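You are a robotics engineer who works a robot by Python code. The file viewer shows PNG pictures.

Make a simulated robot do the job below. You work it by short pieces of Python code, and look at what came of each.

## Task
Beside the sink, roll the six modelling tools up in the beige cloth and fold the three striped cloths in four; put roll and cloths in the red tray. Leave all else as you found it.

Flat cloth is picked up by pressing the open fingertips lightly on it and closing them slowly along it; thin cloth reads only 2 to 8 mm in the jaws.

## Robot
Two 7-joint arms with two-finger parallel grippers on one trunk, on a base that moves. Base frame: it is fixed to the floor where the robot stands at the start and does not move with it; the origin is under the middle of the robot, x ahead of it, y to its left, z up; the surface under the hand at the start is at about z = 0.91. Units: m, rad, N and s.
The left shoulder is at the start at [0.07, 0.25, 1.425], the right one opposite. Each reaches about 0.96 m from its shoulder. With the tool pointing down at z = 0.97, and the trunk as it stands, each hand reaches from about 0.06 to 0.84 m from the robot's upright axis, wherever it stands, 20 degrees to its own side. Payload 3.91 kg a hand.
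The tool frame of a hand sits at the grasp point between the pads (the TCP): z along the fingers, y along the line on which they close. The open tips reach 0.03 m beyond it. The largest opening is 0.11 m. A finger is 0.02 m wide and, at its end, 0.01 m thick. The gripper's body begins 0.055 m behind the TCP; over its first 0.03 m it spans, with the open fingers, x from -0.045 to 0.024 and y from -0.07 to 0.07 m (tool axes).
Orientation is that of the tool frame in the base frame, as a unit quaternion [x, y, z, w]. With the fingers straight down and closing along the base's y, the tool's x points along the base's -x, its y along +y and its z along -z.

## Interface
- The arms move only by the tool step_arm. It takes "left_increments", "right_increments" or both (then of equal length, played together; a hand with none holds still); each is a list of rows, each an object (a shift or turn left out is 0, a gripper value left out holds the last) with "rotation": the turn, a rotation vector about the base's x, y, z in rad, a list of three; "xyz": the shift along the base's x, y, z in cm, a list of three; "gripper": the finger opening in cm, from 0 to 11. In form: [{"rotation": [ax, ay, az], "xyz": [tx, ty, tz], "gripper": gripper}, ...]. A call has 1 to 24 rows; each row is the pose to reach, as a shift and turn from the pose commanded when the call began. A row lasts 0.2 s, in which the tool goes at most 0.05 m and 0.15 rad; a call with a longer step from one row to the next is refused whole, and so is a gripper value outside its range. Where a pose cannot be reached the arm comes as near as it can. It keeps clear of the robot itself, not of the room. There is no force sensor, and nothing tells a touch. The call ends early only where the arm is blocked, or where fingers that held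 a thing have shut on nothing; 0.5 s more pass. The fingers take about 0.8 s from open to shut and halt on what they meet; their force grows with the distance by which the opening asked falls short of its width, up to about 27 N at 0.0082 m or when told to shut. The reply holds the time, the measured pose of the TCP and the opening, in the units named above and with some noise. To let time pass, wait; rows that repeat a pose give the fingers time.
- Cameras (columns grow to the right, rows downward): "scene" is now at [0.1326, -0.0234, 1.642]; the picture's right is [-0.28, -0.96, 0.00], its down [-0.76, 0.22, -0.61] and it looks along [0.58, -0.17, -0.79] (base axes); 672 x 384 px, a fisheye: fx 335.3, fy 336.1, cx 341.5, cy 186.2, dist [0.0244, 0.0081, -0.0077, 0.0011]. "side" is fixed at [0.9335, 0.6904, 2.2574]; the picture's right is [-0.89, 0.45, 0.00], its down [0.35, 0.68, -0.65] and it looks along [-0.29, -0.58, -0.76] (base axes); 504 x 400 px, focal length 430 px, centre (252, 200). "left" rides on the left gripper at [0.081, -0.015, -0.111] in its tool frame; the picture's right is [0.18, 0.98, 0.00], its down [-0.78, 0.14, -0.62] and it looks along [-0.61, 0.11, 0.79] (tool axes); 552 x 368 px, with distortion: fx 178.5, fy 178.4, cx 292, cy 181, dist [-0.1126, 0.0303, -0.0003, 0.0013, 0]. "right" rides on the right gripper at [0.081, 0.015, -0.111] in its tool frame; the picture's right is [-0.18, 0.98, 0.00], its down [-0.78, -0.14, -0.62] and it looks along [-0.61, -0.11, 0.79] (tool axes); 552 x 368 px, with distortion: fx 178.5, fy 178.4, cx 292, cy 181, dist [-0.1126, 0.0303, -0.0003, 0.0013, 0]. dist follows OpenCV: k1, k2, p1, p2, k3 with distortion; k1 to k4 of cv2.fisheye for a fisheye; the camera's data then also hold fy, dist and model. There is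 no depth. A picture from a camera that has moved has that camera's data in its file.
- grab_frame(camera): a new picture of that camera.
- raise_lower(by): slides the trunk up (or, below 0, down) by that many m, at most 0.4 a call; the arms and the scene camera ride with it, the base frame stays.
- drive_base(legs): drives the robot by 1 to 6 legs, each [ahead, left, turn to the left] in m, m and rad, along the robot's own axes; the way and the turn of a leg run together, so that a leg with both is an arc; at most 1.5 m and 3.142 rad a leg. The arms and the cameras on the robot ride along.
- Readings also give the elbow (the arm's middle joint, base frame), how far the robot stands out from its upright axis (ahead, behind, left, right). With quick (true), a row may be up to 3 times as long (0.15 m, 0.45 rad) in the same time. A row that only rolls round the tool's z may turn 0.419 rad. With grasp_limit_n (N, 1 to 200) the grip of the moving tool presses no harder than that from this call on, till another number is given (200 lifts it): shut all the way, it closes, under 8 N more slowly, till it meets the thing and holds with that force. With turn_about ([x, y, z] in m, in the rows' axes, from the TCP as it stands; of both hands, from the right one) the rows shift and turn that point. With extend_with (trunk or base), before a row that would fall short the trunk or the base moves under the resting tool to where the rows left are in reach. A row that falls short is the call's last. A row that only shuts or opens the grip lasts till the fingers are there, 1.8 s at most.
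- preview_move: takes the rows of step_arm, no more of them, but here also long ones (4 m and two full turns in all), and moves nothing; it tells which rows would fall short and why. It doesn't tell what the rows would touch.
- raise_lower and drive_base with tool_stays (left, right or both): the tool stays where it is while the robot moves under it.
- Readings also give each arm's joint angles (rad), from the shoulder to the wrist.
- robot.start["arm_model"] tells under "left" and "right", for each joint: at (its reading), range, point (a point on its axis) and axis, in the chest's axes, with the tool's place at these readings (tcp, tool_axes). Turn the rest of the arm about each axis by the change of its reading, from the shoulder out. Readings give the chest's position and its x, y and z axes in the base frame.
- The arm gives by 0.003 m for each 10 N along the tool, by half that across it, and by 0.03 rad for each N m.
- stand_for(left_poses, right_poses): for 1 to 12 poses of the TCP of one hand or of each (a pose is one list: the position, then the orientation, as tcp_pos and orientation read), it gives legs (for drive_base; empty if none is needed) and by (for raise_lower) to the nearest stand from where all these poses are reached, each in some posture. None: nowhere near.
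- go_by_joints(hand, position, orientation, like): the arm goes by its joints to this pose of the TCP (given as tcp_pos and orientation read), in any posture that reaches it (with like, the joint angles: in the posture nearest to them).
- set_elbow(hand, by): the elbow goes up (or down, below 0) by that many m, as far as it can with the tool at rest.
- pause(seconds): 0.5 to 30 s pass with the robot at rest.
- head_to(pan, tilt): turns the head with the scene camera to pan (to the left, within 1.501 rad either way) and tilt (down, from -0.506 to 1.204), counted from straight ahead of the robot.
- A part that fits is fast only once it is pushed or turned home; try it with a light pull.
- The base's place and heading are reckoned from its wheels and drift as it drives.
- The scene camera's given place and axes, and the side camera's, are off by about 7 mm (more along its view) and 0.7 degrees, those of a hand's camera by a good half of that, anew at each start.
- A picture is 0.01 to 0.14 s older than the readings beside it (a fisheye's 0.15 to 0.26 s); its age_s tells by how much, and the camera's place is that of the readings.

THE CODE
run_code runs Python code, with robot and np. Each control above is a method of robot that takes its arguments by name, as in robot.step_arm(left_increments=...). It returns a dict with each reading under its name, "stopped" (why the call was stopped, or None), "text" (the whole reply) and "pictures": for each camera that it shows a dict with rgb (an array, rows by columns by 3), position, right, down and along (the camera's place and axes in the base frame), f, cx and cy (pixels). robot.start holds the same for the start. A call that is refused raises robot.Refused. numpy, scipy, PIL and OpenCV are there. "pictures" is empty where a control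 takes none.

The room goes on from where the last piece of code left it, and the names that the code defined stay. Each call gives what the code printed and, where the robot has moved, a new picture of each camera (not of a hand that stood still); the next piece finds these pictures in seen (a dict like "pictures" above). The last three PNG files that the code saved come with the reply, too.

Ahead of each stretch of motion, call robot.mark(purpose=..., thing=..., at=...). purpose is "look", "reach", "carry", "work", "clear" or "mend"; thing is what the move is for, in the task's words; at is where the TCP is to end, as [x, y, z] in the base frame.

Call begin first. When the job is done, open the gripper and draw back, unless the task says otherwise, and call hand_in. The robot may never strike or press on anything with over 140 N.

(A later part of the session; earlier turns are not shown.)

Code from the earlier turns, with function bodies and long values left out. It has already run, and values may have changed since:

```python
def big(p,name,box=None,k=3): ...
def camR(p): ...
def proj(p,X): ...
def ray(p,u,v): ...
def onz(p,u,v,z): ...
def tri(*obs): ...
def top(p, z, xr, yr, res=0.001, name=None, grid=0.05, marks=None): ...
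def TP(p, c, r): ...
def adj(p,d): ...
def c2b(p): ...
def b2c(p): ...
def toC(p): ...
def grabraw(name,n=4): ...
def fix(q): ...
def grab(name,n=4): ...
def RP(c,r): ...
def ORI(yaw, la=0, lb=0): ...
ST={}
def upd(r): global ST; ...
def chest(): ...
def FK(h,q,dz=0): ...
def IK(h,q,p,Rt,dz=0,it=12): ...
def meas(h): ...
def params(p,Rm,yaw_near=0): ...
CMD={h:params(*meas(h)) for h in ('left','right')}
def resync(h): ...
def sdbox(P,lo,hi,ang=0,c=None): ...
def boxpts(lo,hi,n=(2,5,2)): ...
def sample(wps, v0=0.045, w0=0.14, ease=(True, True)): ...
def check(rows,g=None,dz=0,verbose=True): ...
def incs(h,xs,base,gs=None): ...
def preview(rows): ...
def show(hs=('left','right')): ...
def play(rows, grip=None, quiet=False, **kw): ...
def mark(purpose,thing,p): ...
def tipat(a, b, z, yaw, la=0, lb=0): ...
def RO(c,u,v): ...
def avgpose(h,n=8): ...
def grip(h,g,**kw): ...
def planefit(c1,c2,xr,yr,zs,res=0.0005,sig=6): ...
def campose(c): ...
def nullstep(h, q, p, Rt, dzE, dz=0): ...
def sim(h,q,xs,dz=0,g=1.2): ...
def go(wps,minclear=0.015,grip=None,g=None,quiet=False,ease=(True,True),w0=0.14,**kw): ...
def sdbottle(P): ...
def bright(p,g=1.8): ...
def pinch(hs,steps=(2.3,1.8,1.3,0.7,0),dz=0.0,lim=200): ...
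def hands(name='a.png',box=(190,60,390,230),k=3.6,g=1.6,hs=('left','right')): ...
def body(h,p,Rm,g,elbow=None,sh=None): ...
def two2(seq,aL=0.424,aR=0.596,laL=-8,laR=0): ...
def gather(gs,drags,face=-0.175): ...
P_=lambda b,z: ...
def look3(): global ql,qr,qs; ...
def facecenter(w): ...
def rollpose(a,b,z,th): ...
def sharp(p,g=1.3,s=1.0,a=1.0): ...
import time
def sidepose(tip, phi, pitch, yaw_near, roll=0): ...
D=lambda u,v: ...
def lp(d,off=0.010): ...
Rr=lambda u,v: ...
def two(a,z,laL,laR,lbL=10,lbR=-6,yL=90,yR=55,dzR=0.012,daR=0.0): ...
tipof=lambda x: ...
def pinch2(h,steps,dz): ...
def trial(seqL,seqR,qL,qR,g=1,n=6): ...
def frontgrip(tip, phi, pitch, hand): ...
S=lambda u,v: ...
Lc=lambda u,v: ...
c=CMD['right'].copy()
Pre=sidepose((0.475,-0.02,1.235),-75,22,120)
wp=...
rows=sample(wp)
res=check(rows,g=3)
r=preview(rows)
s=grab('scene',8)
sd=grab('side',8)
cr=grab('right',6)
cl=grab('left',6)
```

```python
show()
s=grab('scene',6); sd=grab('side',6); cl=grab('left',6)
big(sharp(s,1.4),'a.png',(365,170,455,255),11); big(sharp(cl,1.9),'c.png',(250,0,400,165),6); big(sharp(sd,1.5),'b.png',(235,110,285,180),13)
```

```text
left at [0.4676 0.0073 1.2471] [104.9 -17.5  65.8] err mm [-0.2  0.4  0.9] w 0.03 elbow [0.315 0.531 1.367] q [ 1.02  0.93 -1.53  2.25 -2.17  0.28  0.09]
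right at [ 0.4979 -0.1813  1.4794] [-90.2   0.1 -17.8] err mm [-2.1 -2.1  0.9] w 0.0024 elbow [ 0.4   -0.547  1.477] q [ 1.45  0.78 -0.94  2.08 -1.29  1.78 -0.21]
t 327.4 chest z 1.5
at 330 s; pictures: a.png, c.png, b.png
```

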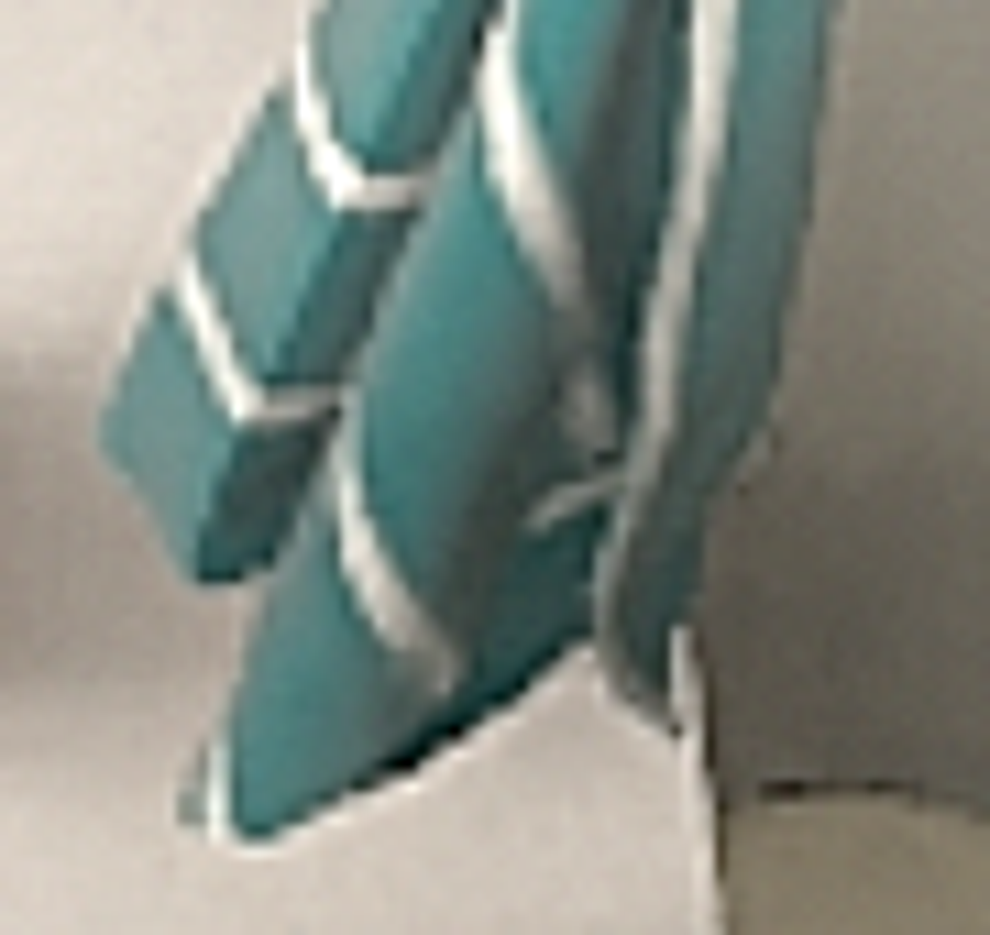

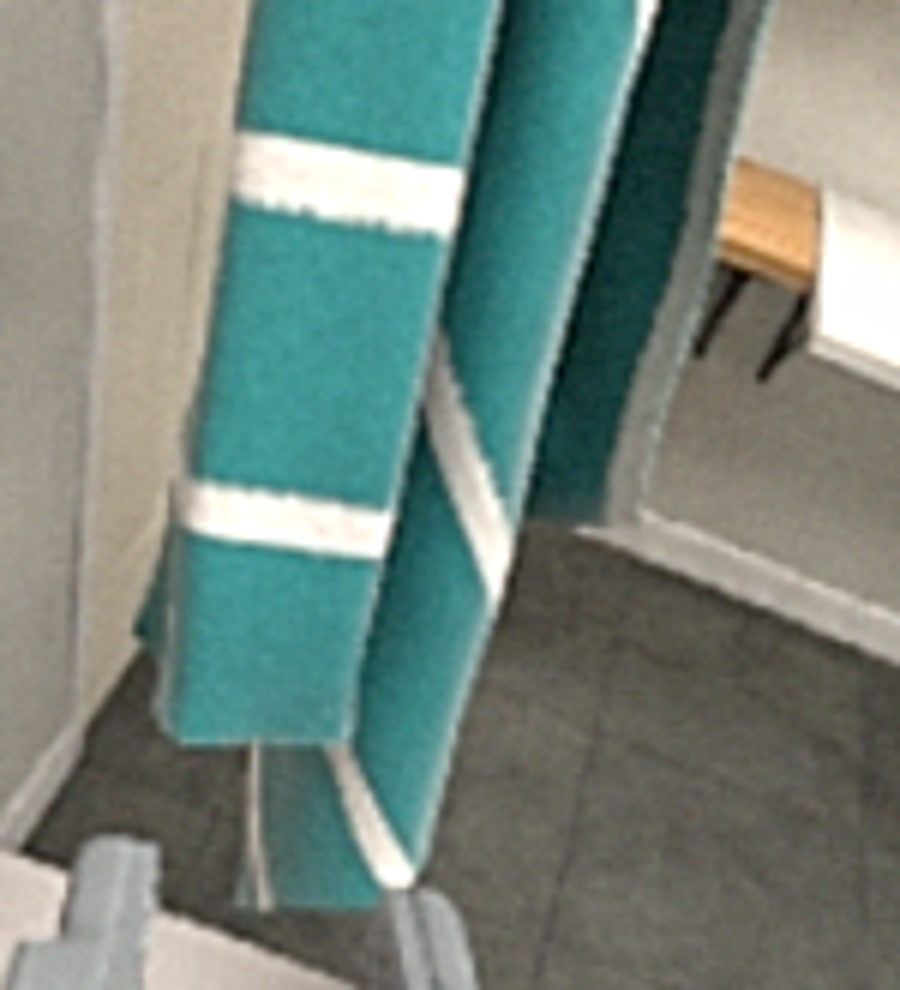

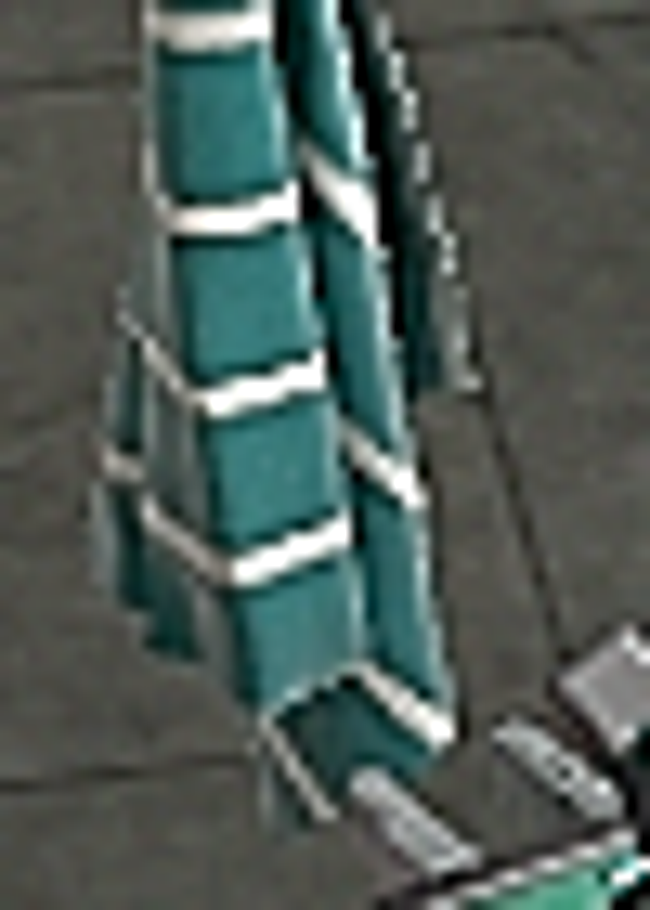

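```python
S=lambda u,v:(s,365+u/11-0.45,170+v/11-0.45); D=lambda u,v:(sd,235+u/13-0.46,110+v/13-0.46); Lc=lambda u,v:(cl,250+u/6-0.42,v/6-0.42)
print('C1',tri(S(680,740),D(480,390),Lc(640,530)))
print('W kink',tri(S(600,600),Lc(660,440)))
print('s2 end?',onz(s,365+700/11,170+520/11,1.17).round(3))
print('near flute bottom',tri(S(245,840),D(450,740),Lc(410,885)))
print('left flute bottom',tri(S(205,580),D(360,660),Lc(350,742)))
Rn=tipat(0.52,-0.17,1.45,-175,-16,-3)
rows=sample({'right':[(CMD['right']+Rn)/2+[0,0,0,0,-4,-3],Rn]},w0=0.12); check(rows); r=preview(rows)
```

```text
C1 (array([ 0.4319, -0.1703,  1.2339]), [0.0006, 0.0008, 0.0003])
W kink (array([ 0.4394, -0.1528,  1.2619]), [0.0007, 0.0007])
s2 end? [ 0.512 -0.199  1.17 ]
near flute bottom (array([ 0.4506, -0.1118,  1.1605]), [0.0023, 0.0016, 0.0017])
left flute bottom (array([ 0.4765, -0.102 ,  1.2045]), [0.0008, 0.0008, 0.0014])
right rows 14 ik err 0.0001 lim 0.18 q [ 1.64  0.71 -1.17  2.15 -1.55  1.83  1.33] elbow [ 0.417 -0.526  1.531]
{}
every row is in reach
at 330 s; pictures: scene, side
```

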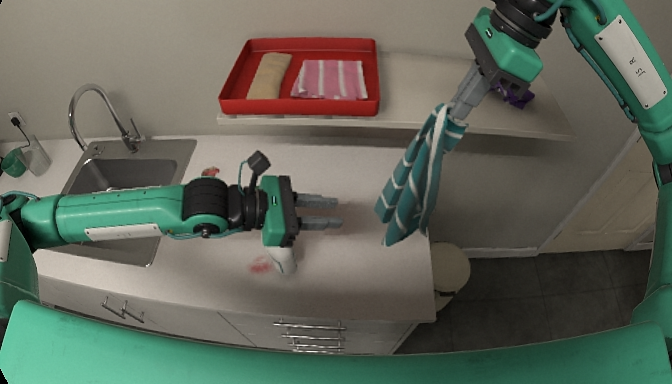

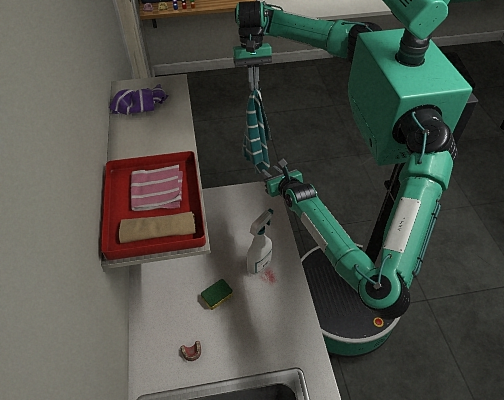

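```python
Rn=tipat(0.52,-0.17,1.45,-150,-15.5,-9)
Lw=sidepose((0.468,-0.052,1.268),-72,22,120)
mark('reach','teal striped cloth',Lw)
go({'right':[tipat(0.51,-0.17,1.45,-120,-9,-15.5),Rn],'left':[(CMD['left']+Lw)/2,Lw]},w0=0.10); time.sleep(2.5)
s=grab('scene',3); sd=grab('side',3); cl=grab('left',3)
big(sharp(s,1.4),'a.png',(340,140,460,260),8); big(sharp(sd,1.5),'b.png',(215,110,295,190),11); big(sharp(cl,1.9),'c.png',(190,20,400,220),4.5)
```

```text
left rows 12 ik err 0.0002 lim 0.20 q [ 0.91  0.83 -1.34  2.31 -2.37  0.49  0.31] elbow [0.326 0.503 1.328]
right rows 12 ik err 0.0001 lim 0.22 q [ 1.56  0.75 -1.07  2.16 -1.54  1.78  0.87] elbow [ 0.408 -0.538  1.508]
{('left', 'bottle'): (0.047, 'body', 0)}
left at [ 0.4589 -0.0253  1.2798] [108.  -21.   64.8] err mm [-0.5  0.2  0.6] w 0.03 elbow [0.322 0.503 1.325] q [ 0.89  0.83 -1.33  2.33 -2.38  0.5   0.31]
right at [ 0.5103 -0.1771  1.4792] [-150.2  -15.1   -9. ] err mm [-1.7 -2.4  0.7] w 0.0024 elbow [ 0.403 -0.544  1.517] q [ 1.6   0.77 -1.1   2.17 -1.52  1.76  0.88]
t 333.0 chest z 1.4996
at 334 s; pictures: scene, right, left, side, a.png, b.png, c.png
```

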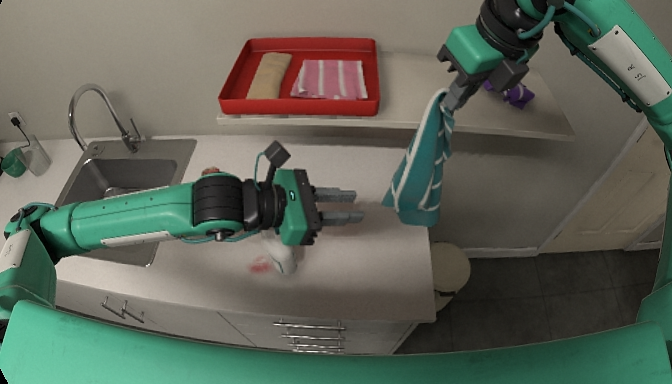

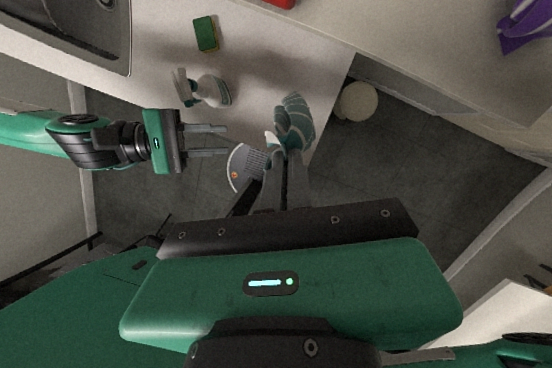

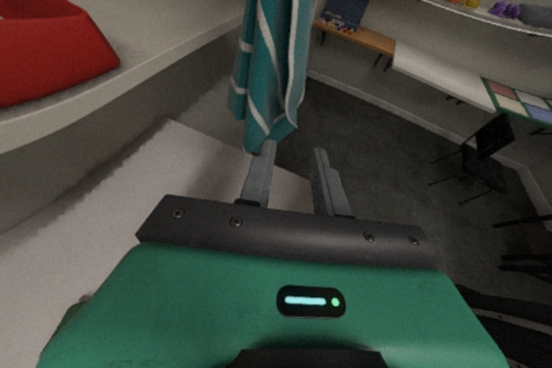

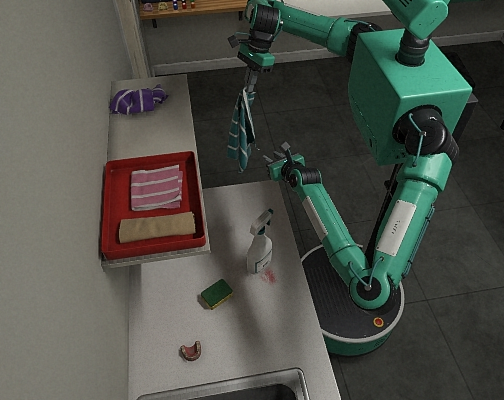

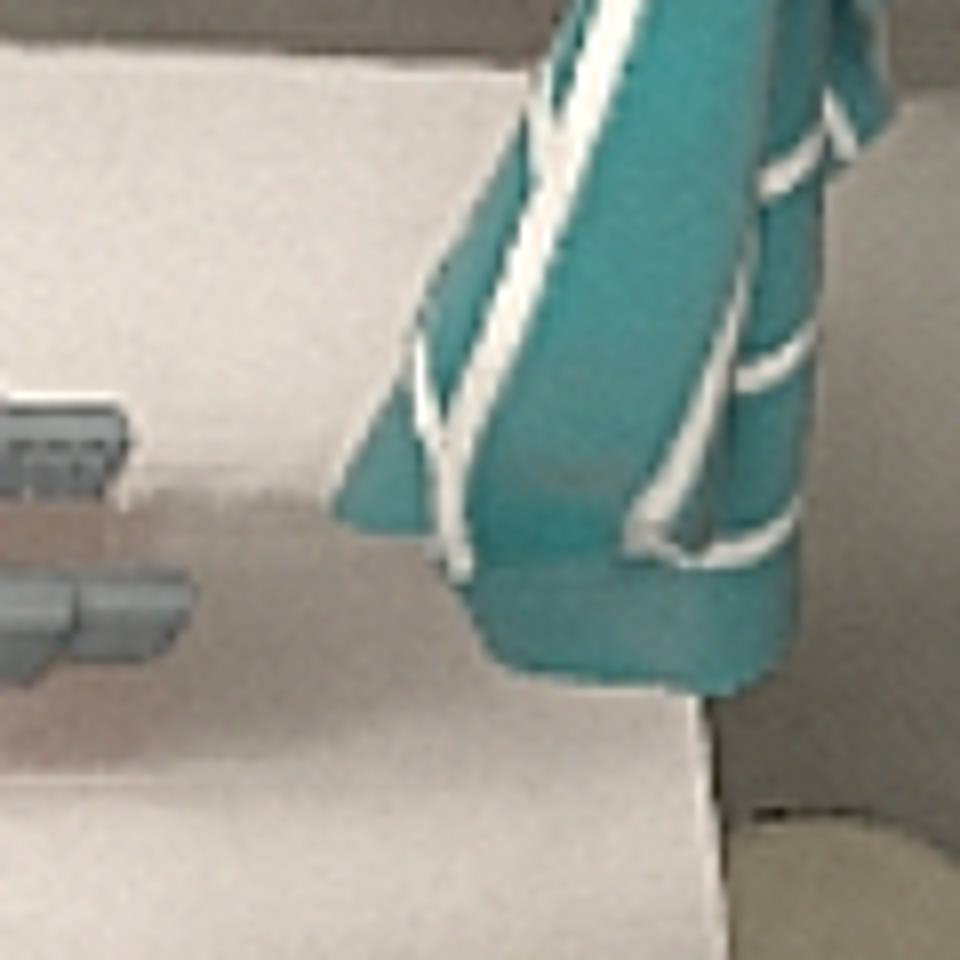

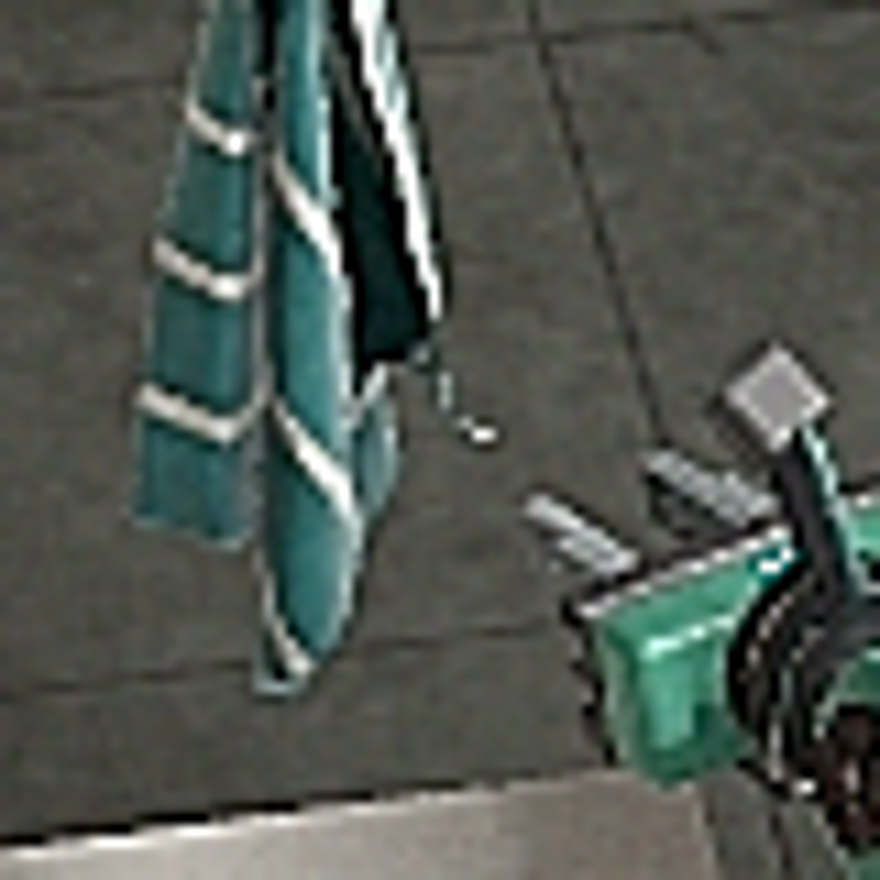

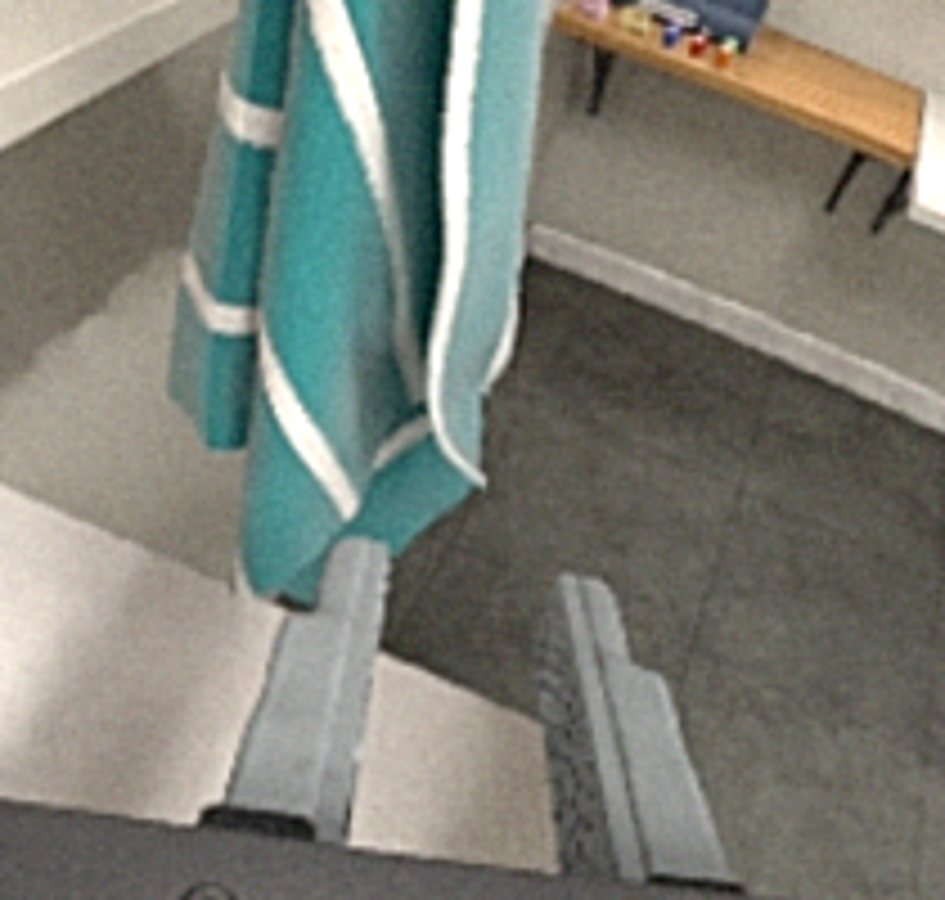

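```python
s=grab('scene',4); sd=grab('side',4); cl=grab('left',4)
S=lambda u,v:(s,340+u/8-0.44,140+v/8-0.44); D=lambda u,v:(sd,215+u/11-0.45,110+v/11-0.45); Lc=lambda u,v:(cl,190+u/4.5-0.39,20+v/4.5-0.39)
C=tri(S(450,580),Lc(485,487),D(495,437)); print('C1',C)
K=tri(S(442,470),Lc(430,400)); print('kink',K)
print('s2 end',tri(S(632,548),Lc(487,392)))
print('flute',tri(S(335,515),Lc(245,590)))
big(sharp(s,1.4),'a.png',(340,140,460,260),8); big(sharp(cl,1.9),'c.png',(190,20,400,220),4.5)
```

```text
C1 (array([ 0.4817, -0.1223,  1.2348]), [0.0018, 0.0021, 0.0035])
kink (array([ 0.4997, -0.1188,  1.2534]), [0.0032, 0.0032])
s2 end (array([ 0.4966, -0.1654,  1.2278]), [0.0021, 0.0021])
flute (array([ 0.5555, -0.1083,  1.1523]), [0.0019, 0.0019])
at 334 s; pictures: a.png, c.png
```

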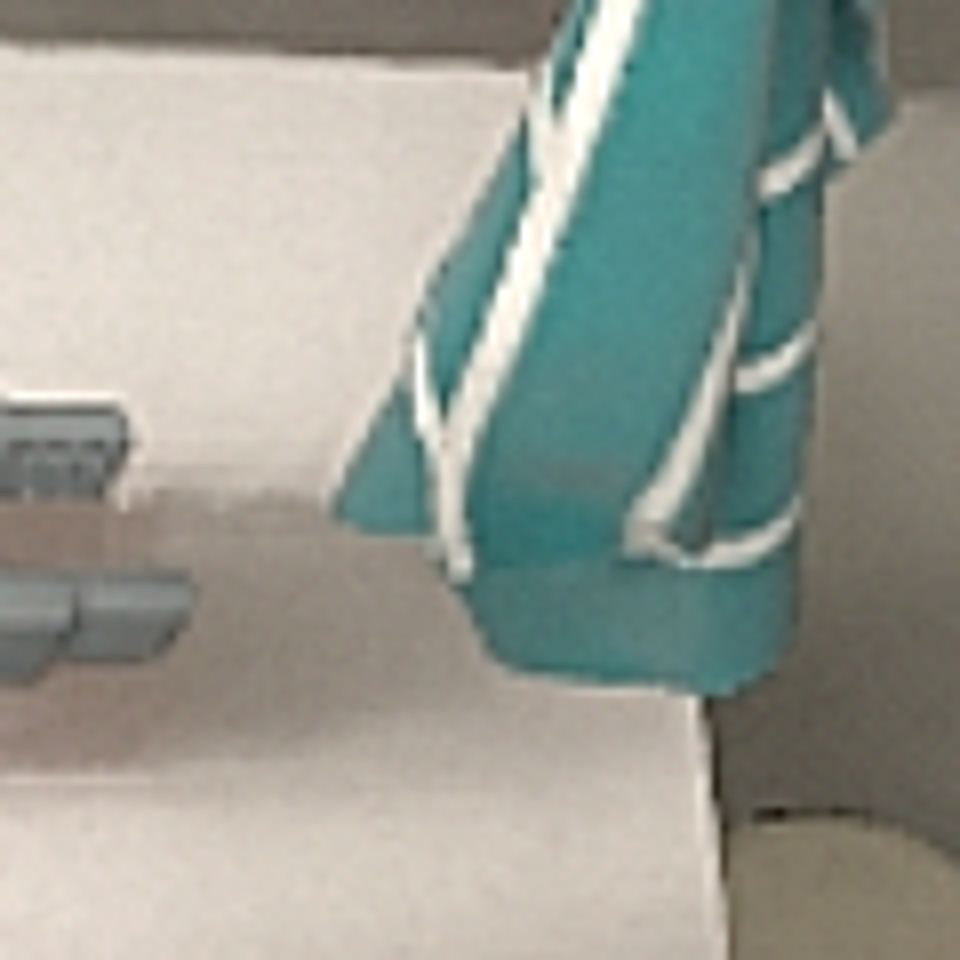

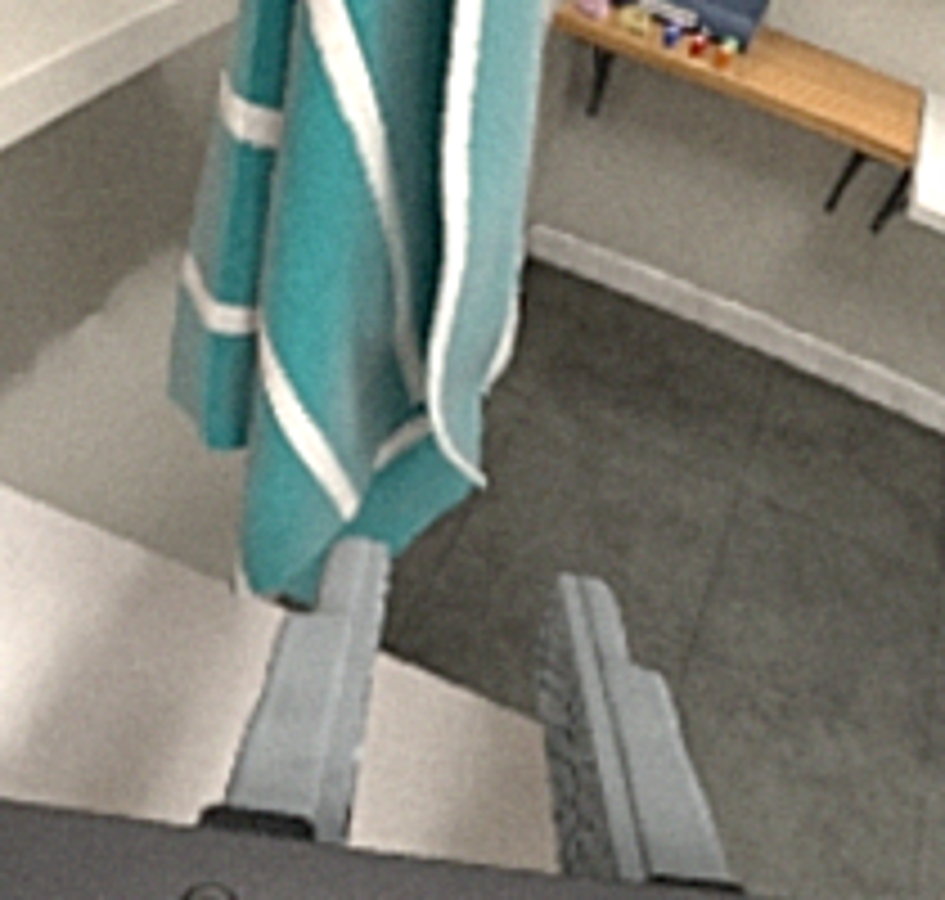

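```python
E=np.array([0.491,-0.120,1.2465]); G0=sidepose(E,-72,14,120); zt=ORI(*G0[3:])[:,2]
P1=sidepose(E-0.025*zt,-72,15,120); P2=sidepose(E+0.022*zt,-72,14,120)
rows=sample({'left':[P1,P2],'v':[0.025,0.016]}); res=check(rows,g=3.6); r=preview(rows); assert 'every row' in r['text'] and res[('left','bottle')][0]>0.02
mark('reach','teal striped cloth',P2); play(rows,grip={'left':{0:3.6}})
cl=grab('left',3); s=grab('scene',3)
big(sharp(cl,1.9),'c.png',(220,60,380,220),6); big(sharp(s,1.4),'a.png',(340,140,460,260),8)
```

```text
left rows 6 ik err 0.0001 lim 0.23 q [ 0.77  0.57 -1.3   2.09 -2.54  0.41  0.3 ] elbow [0.345 0.421 1.254]
{}
every row is in reach
left at [ 0.4885 -0.1122  1.2492] [108.  -23.2  72.1] err mm [-0.1  0.4  0.8] w 0.036 elbow [0.343 0.422 1.253] q [ 0.76  0.57 -1.29  2.11 -2.54  0.42  0.3 ]
t 335.7 chest z 1.5
at 336 s; pictures: scene, left, side, c.png, a.png
```

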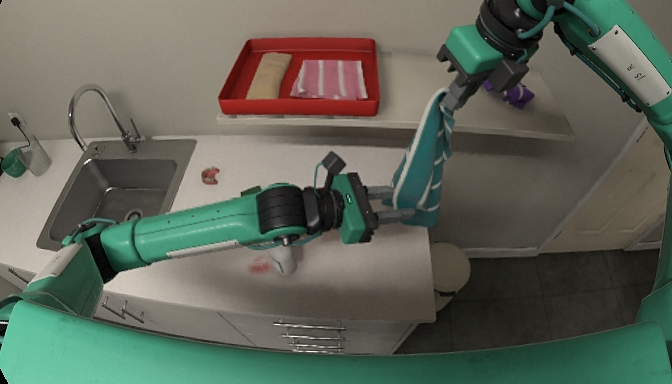

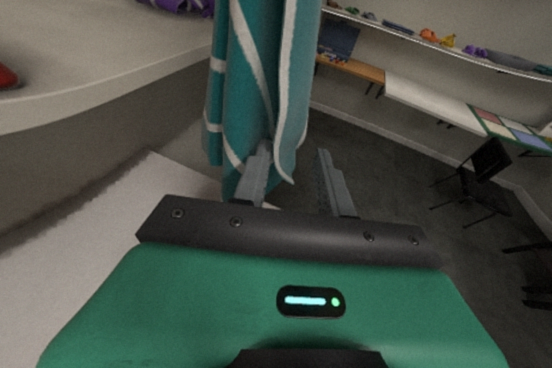

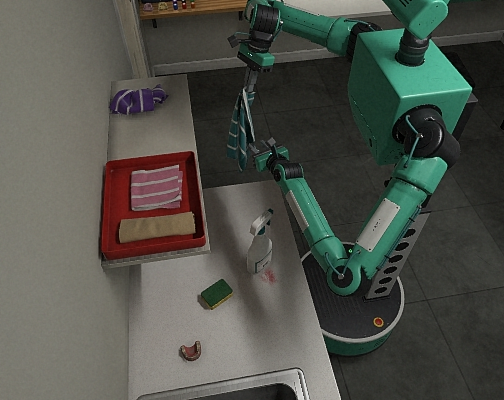

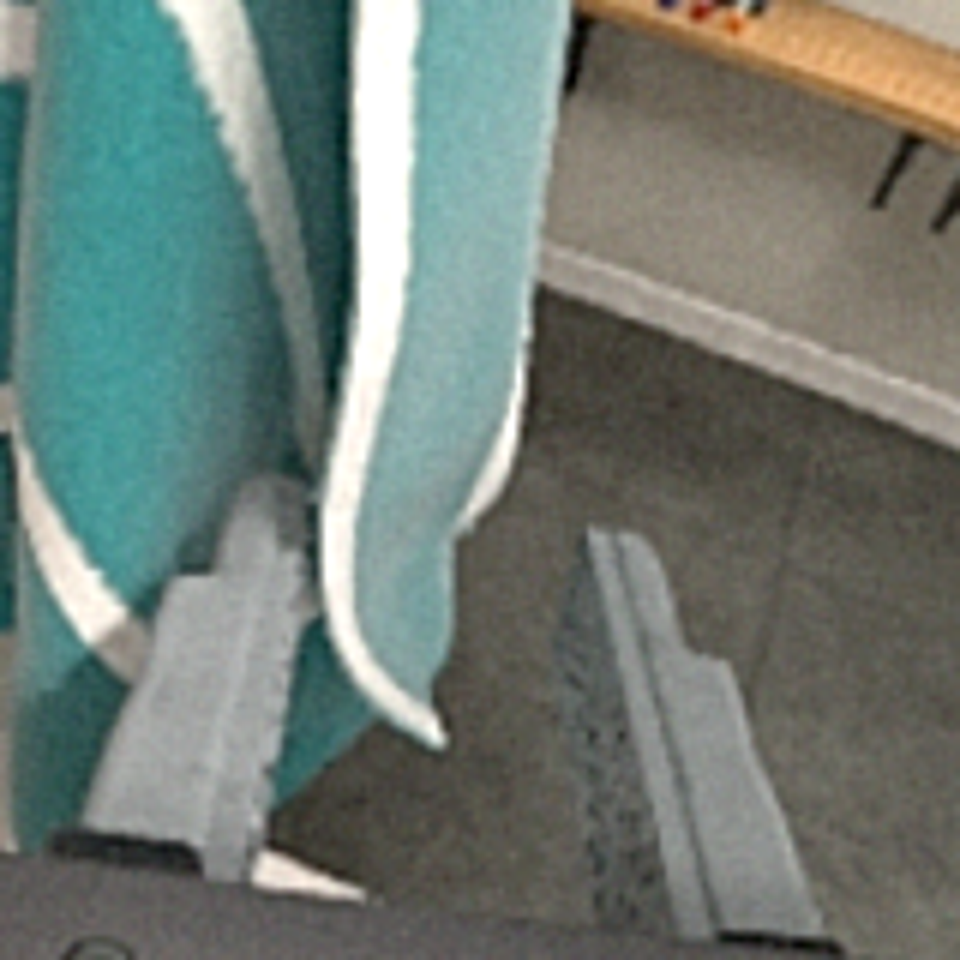

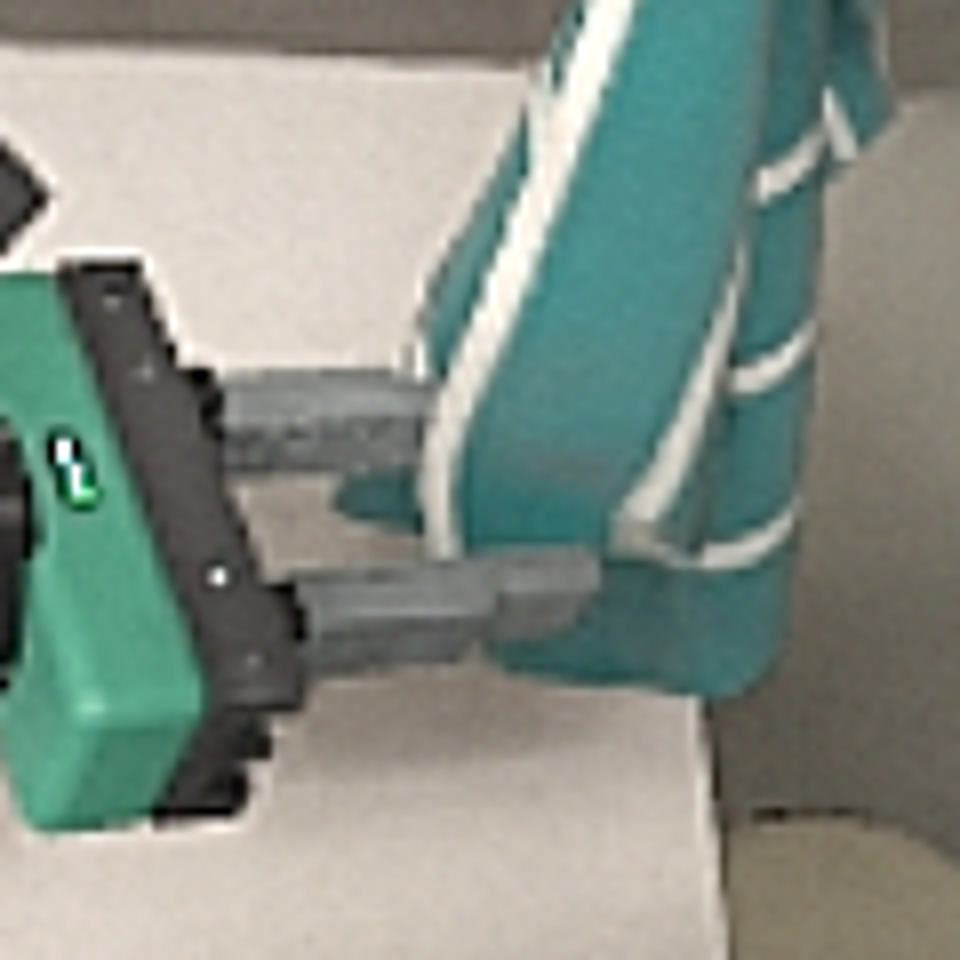

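```python
mark('work','teal striped cloth',CMD['left']); grip('left',0); assert ST['left_width']>0.001
Lh=tipat(0.43,-0.002,1.265,92,0,12); Rh=tipat(0.43,-0.262,1.265,-92,0,-10)
Lm=tipat(0.47,-0.055,1.26,100,-12,45); Rm_=tipat(0.48,-0.235,1.375,-122,-8,-10)
rows=sample({'left':[Lm,Lh],'right':[Rm_,Rh],'v':[0.025,0.025]}); res=check(rows); print(res['arms']); r=preview(rows)
d=[round(float(np.linalg.norm(tipof(a)-tipof(b))),3) for a,b in zip(rows['left'],rows['right'])]; print(d)
assert 'every row' in r['text'] and max(d)<0.263 and res['arms'][0]>0.03
mark('work','teal striped cloth',Lh); play(rows); time.sleep(1.5)
s=grab('scene',2); sd=grab('side',2)
big(sharp(s,1.4),'a.png',(290,150,540,340),5); big(sharp(sd,1.5),'b.png',(210,90,330,250),6)
```

```text
grip [0.0019] None
left rows 11 ik err 0.0000 lim 0.23 q [ 1.5   0.55 -1.56  2.23 -1.66  1.38  0.14] elbow [0.45  0.414 1.475]
right rows 11 ik err 0.0000 lim 0.14 q [ 1.15  1.14 -1.16  2.37 -1.61  1.55 -0.34] elbow [ 0.276 -0.634  1.433]
{}
(0.094, 'cam', 'cam', 10)
every row is in reach
[0.206, 0.2, 0.2, 0.205, 0.213, 0.221, 0.23, 0.24, 0.25, 0.257, 0.26]
left at [0.4299 0.0017 1.2956] [92.   0.3 12.3] err mm [-0.1 -2.6  1.3] w 0.0019 elbow [0.45  0.413 1.475] q [ 1.5   0.55 -1.55  2.24 -1.66  1.38  0.16]
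right at [ 0.4273 -0.2679  1.2951] [-91.7   0.  -10.7] err mm [-2.7 -0.7  0.6] w 0.0024 elbow [ 0.273 -0.638  1.438] q [ 1.17  1.16 -1.18  2.39 -1.6   1.52 -0.34]
t 339.4 chest z 1.5001
at 342 s; pictures: scene, right, left, side, a.png, b.png
```

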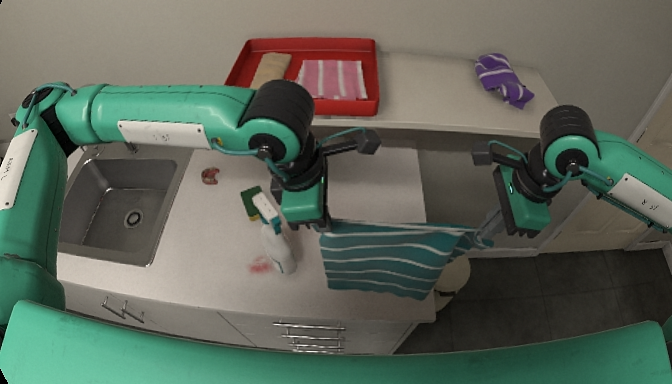

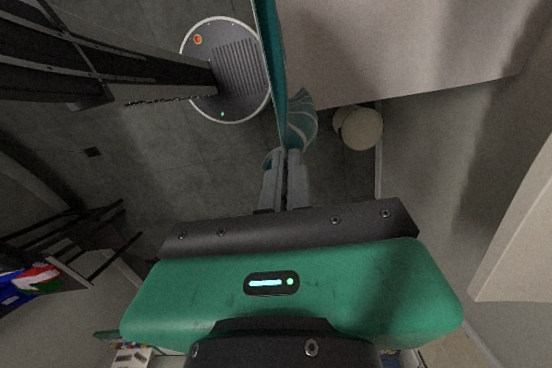

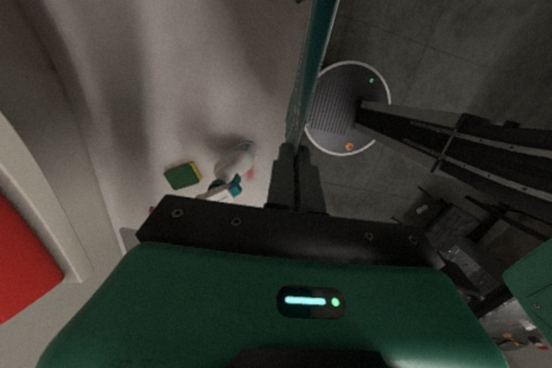

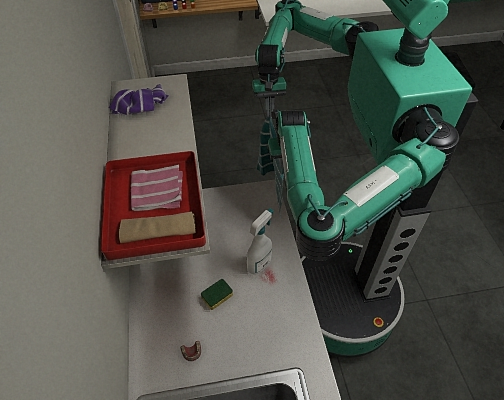

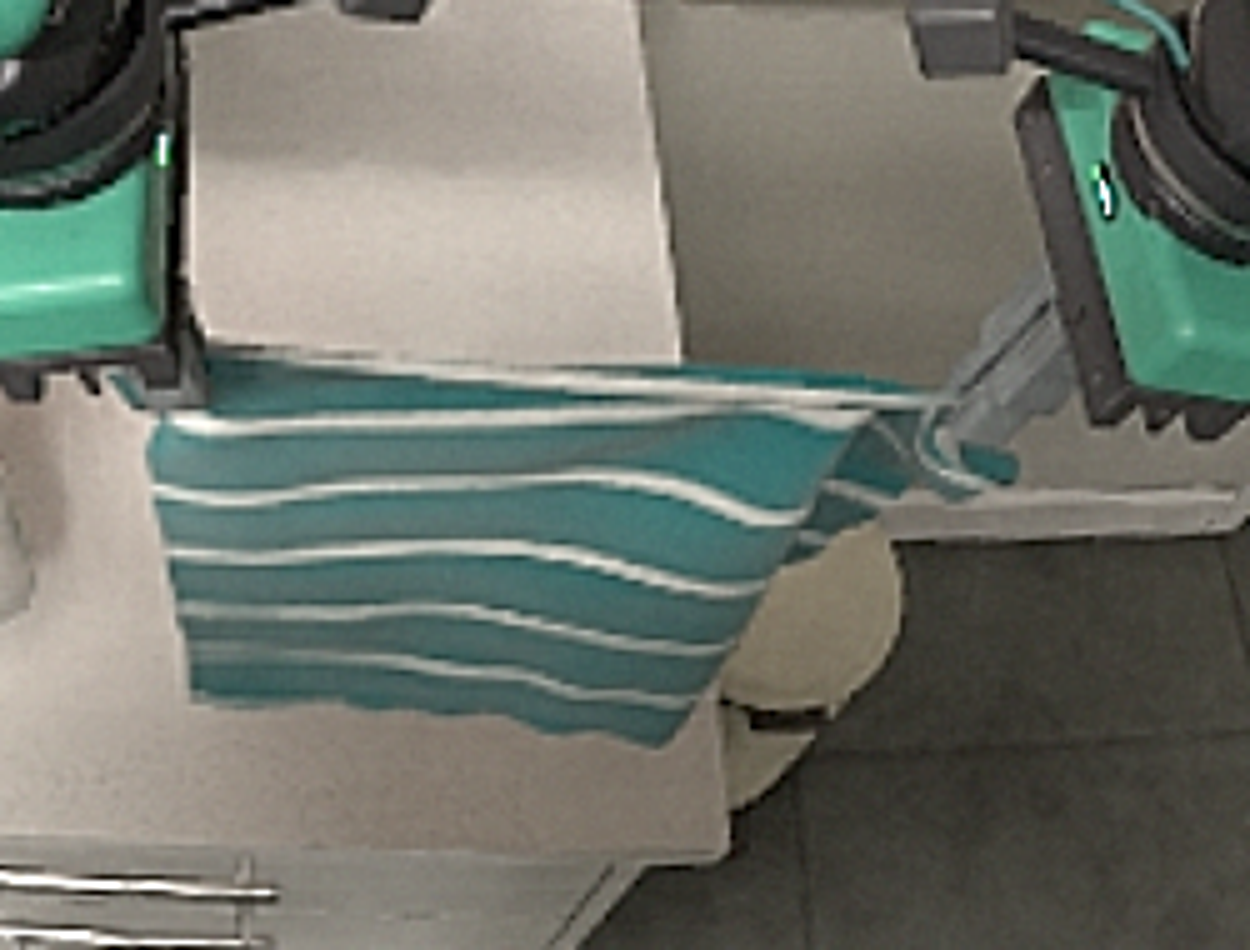

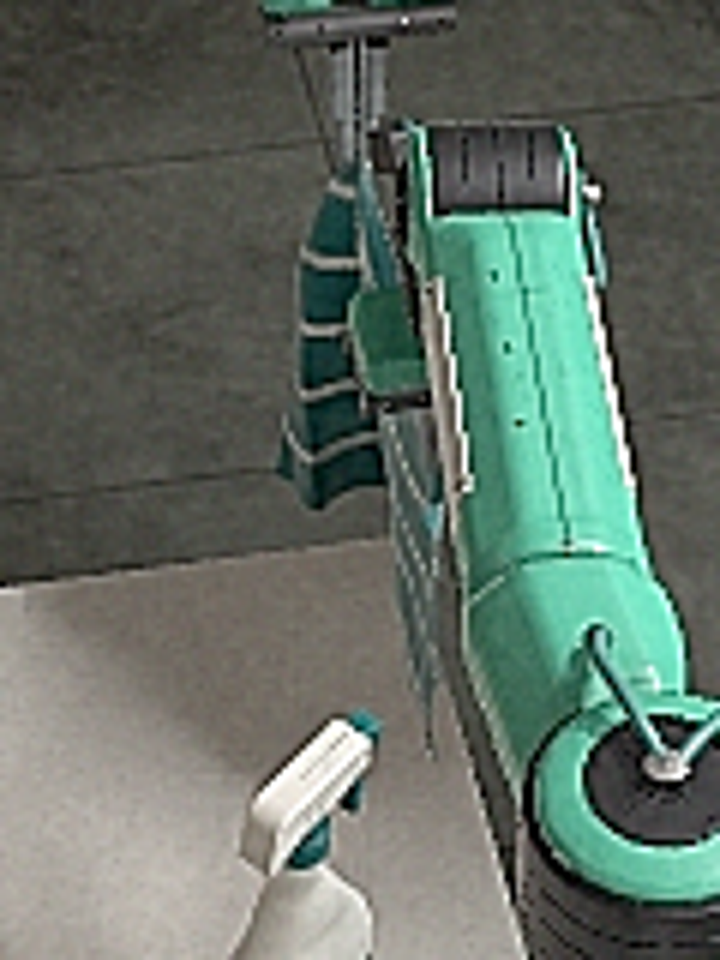

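```python
L=CMD['left']+[0,-0.004,0,0,0,0]; R=CMD['right']+[0,0.003,0,0,0,0]; mark('work','teal striped cloth',L)
play({'left':np.array([L]),'right':np.array([R]),'k':np.zeros(1)})
s=grab('scene',8); sd=grab('side',8); cr=grab('right',8)
big(sharp(s,1.5),'a.png',(410,205,515,310),10); big(sharp(cr,2.0),'b.png',(240,60,340,190),8); big(sharp(sd,1.8),'c.png',(248,105,288,185),12)
```

```text
left at [ 4.2950e-01 -2.0000e-04  1.2951e+00] [92.2  0.4 12.2] err mm [-0.5 -0.4  0.8] w 0.0019 elbow [0.452 0.411 1.475] q [ 1.5   0.54 -1.55  2.24 -1.66  1.38  0.16]
right at [ 0.4271 -0.2657  1.2945] [-91.8   0.1 -10.5] err mm [-2.9 -1.4 -0. ] w 0.0024 elbow [ 0.275 -0.636  1.437] q [ 1.17  1.15 -1.18  2.39 -1.6   1.53 -0.32]
t 342.5 chest z 1.5001
at 343 s; pictures: scene, side, a.png, b.png, c.png
```

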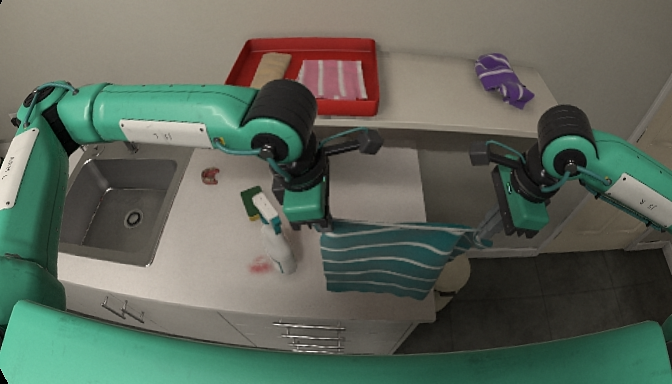

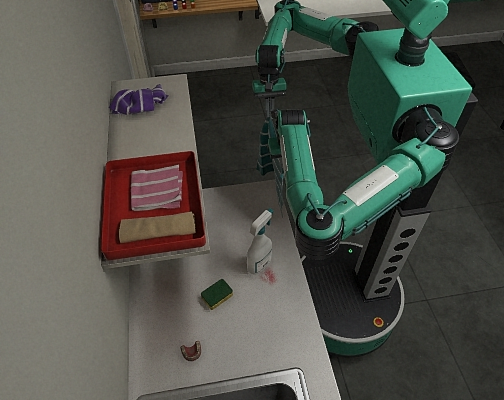

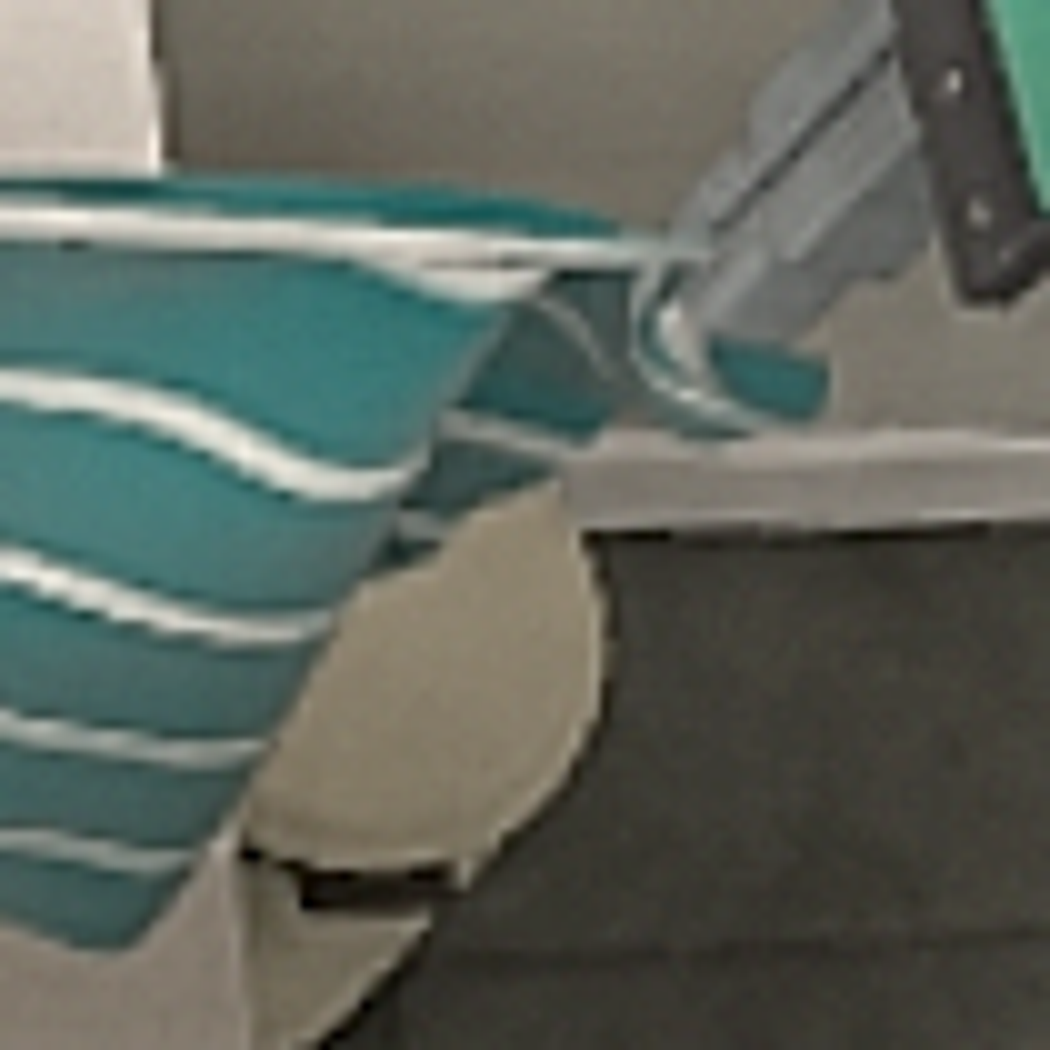

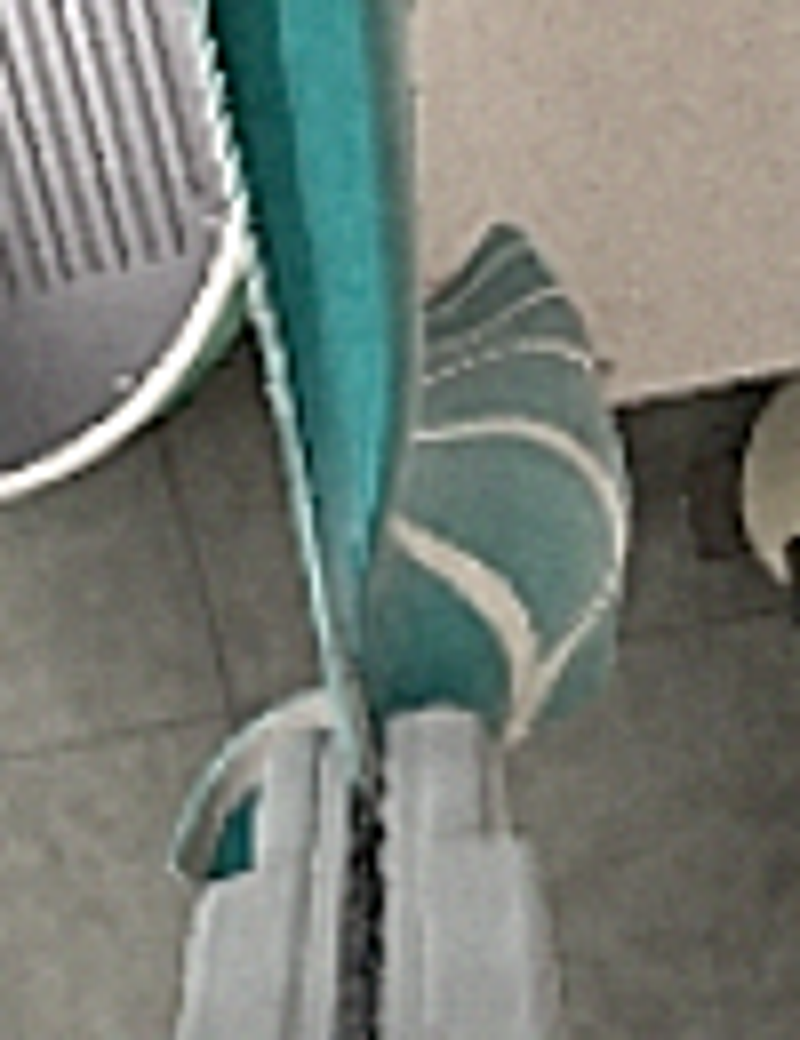

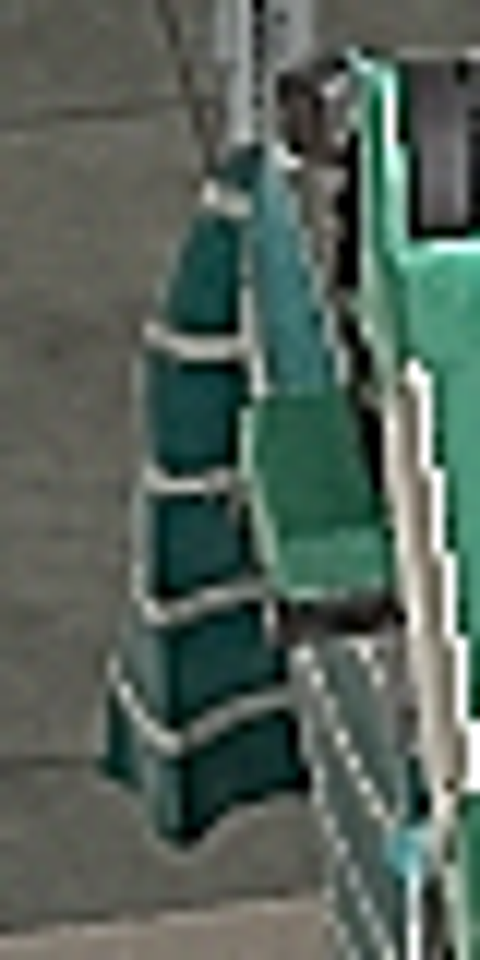

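```python
import inspect
show()
```

```text
left at [ 4.2950e-01 -2.0000e-04  1.2951e+00] [92.2  0.4 12.2] err mm [-0.5 -0.4  0.8] w 0.0019 elbow [0.452 0.411 1.475] q [ 1.5   0.54 -1.55  2.24 -1.66  1.38  0.16]
right at [ 0.4271 -0.2657  1.2945] [-91.8   0.1 -10.5] err mm [-2.9 -1.4 -0. ] w 0.0024 elbow [ 0.275 -0.636  1.437] q [ 1.17  1.15 -1.18  2.39 -1.6   1.53 -0.32]
t 342.5 chest z 1.5001
at 343 s; pictures: none, as the robot has not moved
```

```python
S=grab('scene',3); D=grab('side',3)
big(sharp(S),'a.png',(100,60,600,384),2)
big(sharp(D),'b.png',(130,60,400,300),4)
hands('c.png')
```

```text
at 343 s; pictures: a.png, b.png, c.png
```

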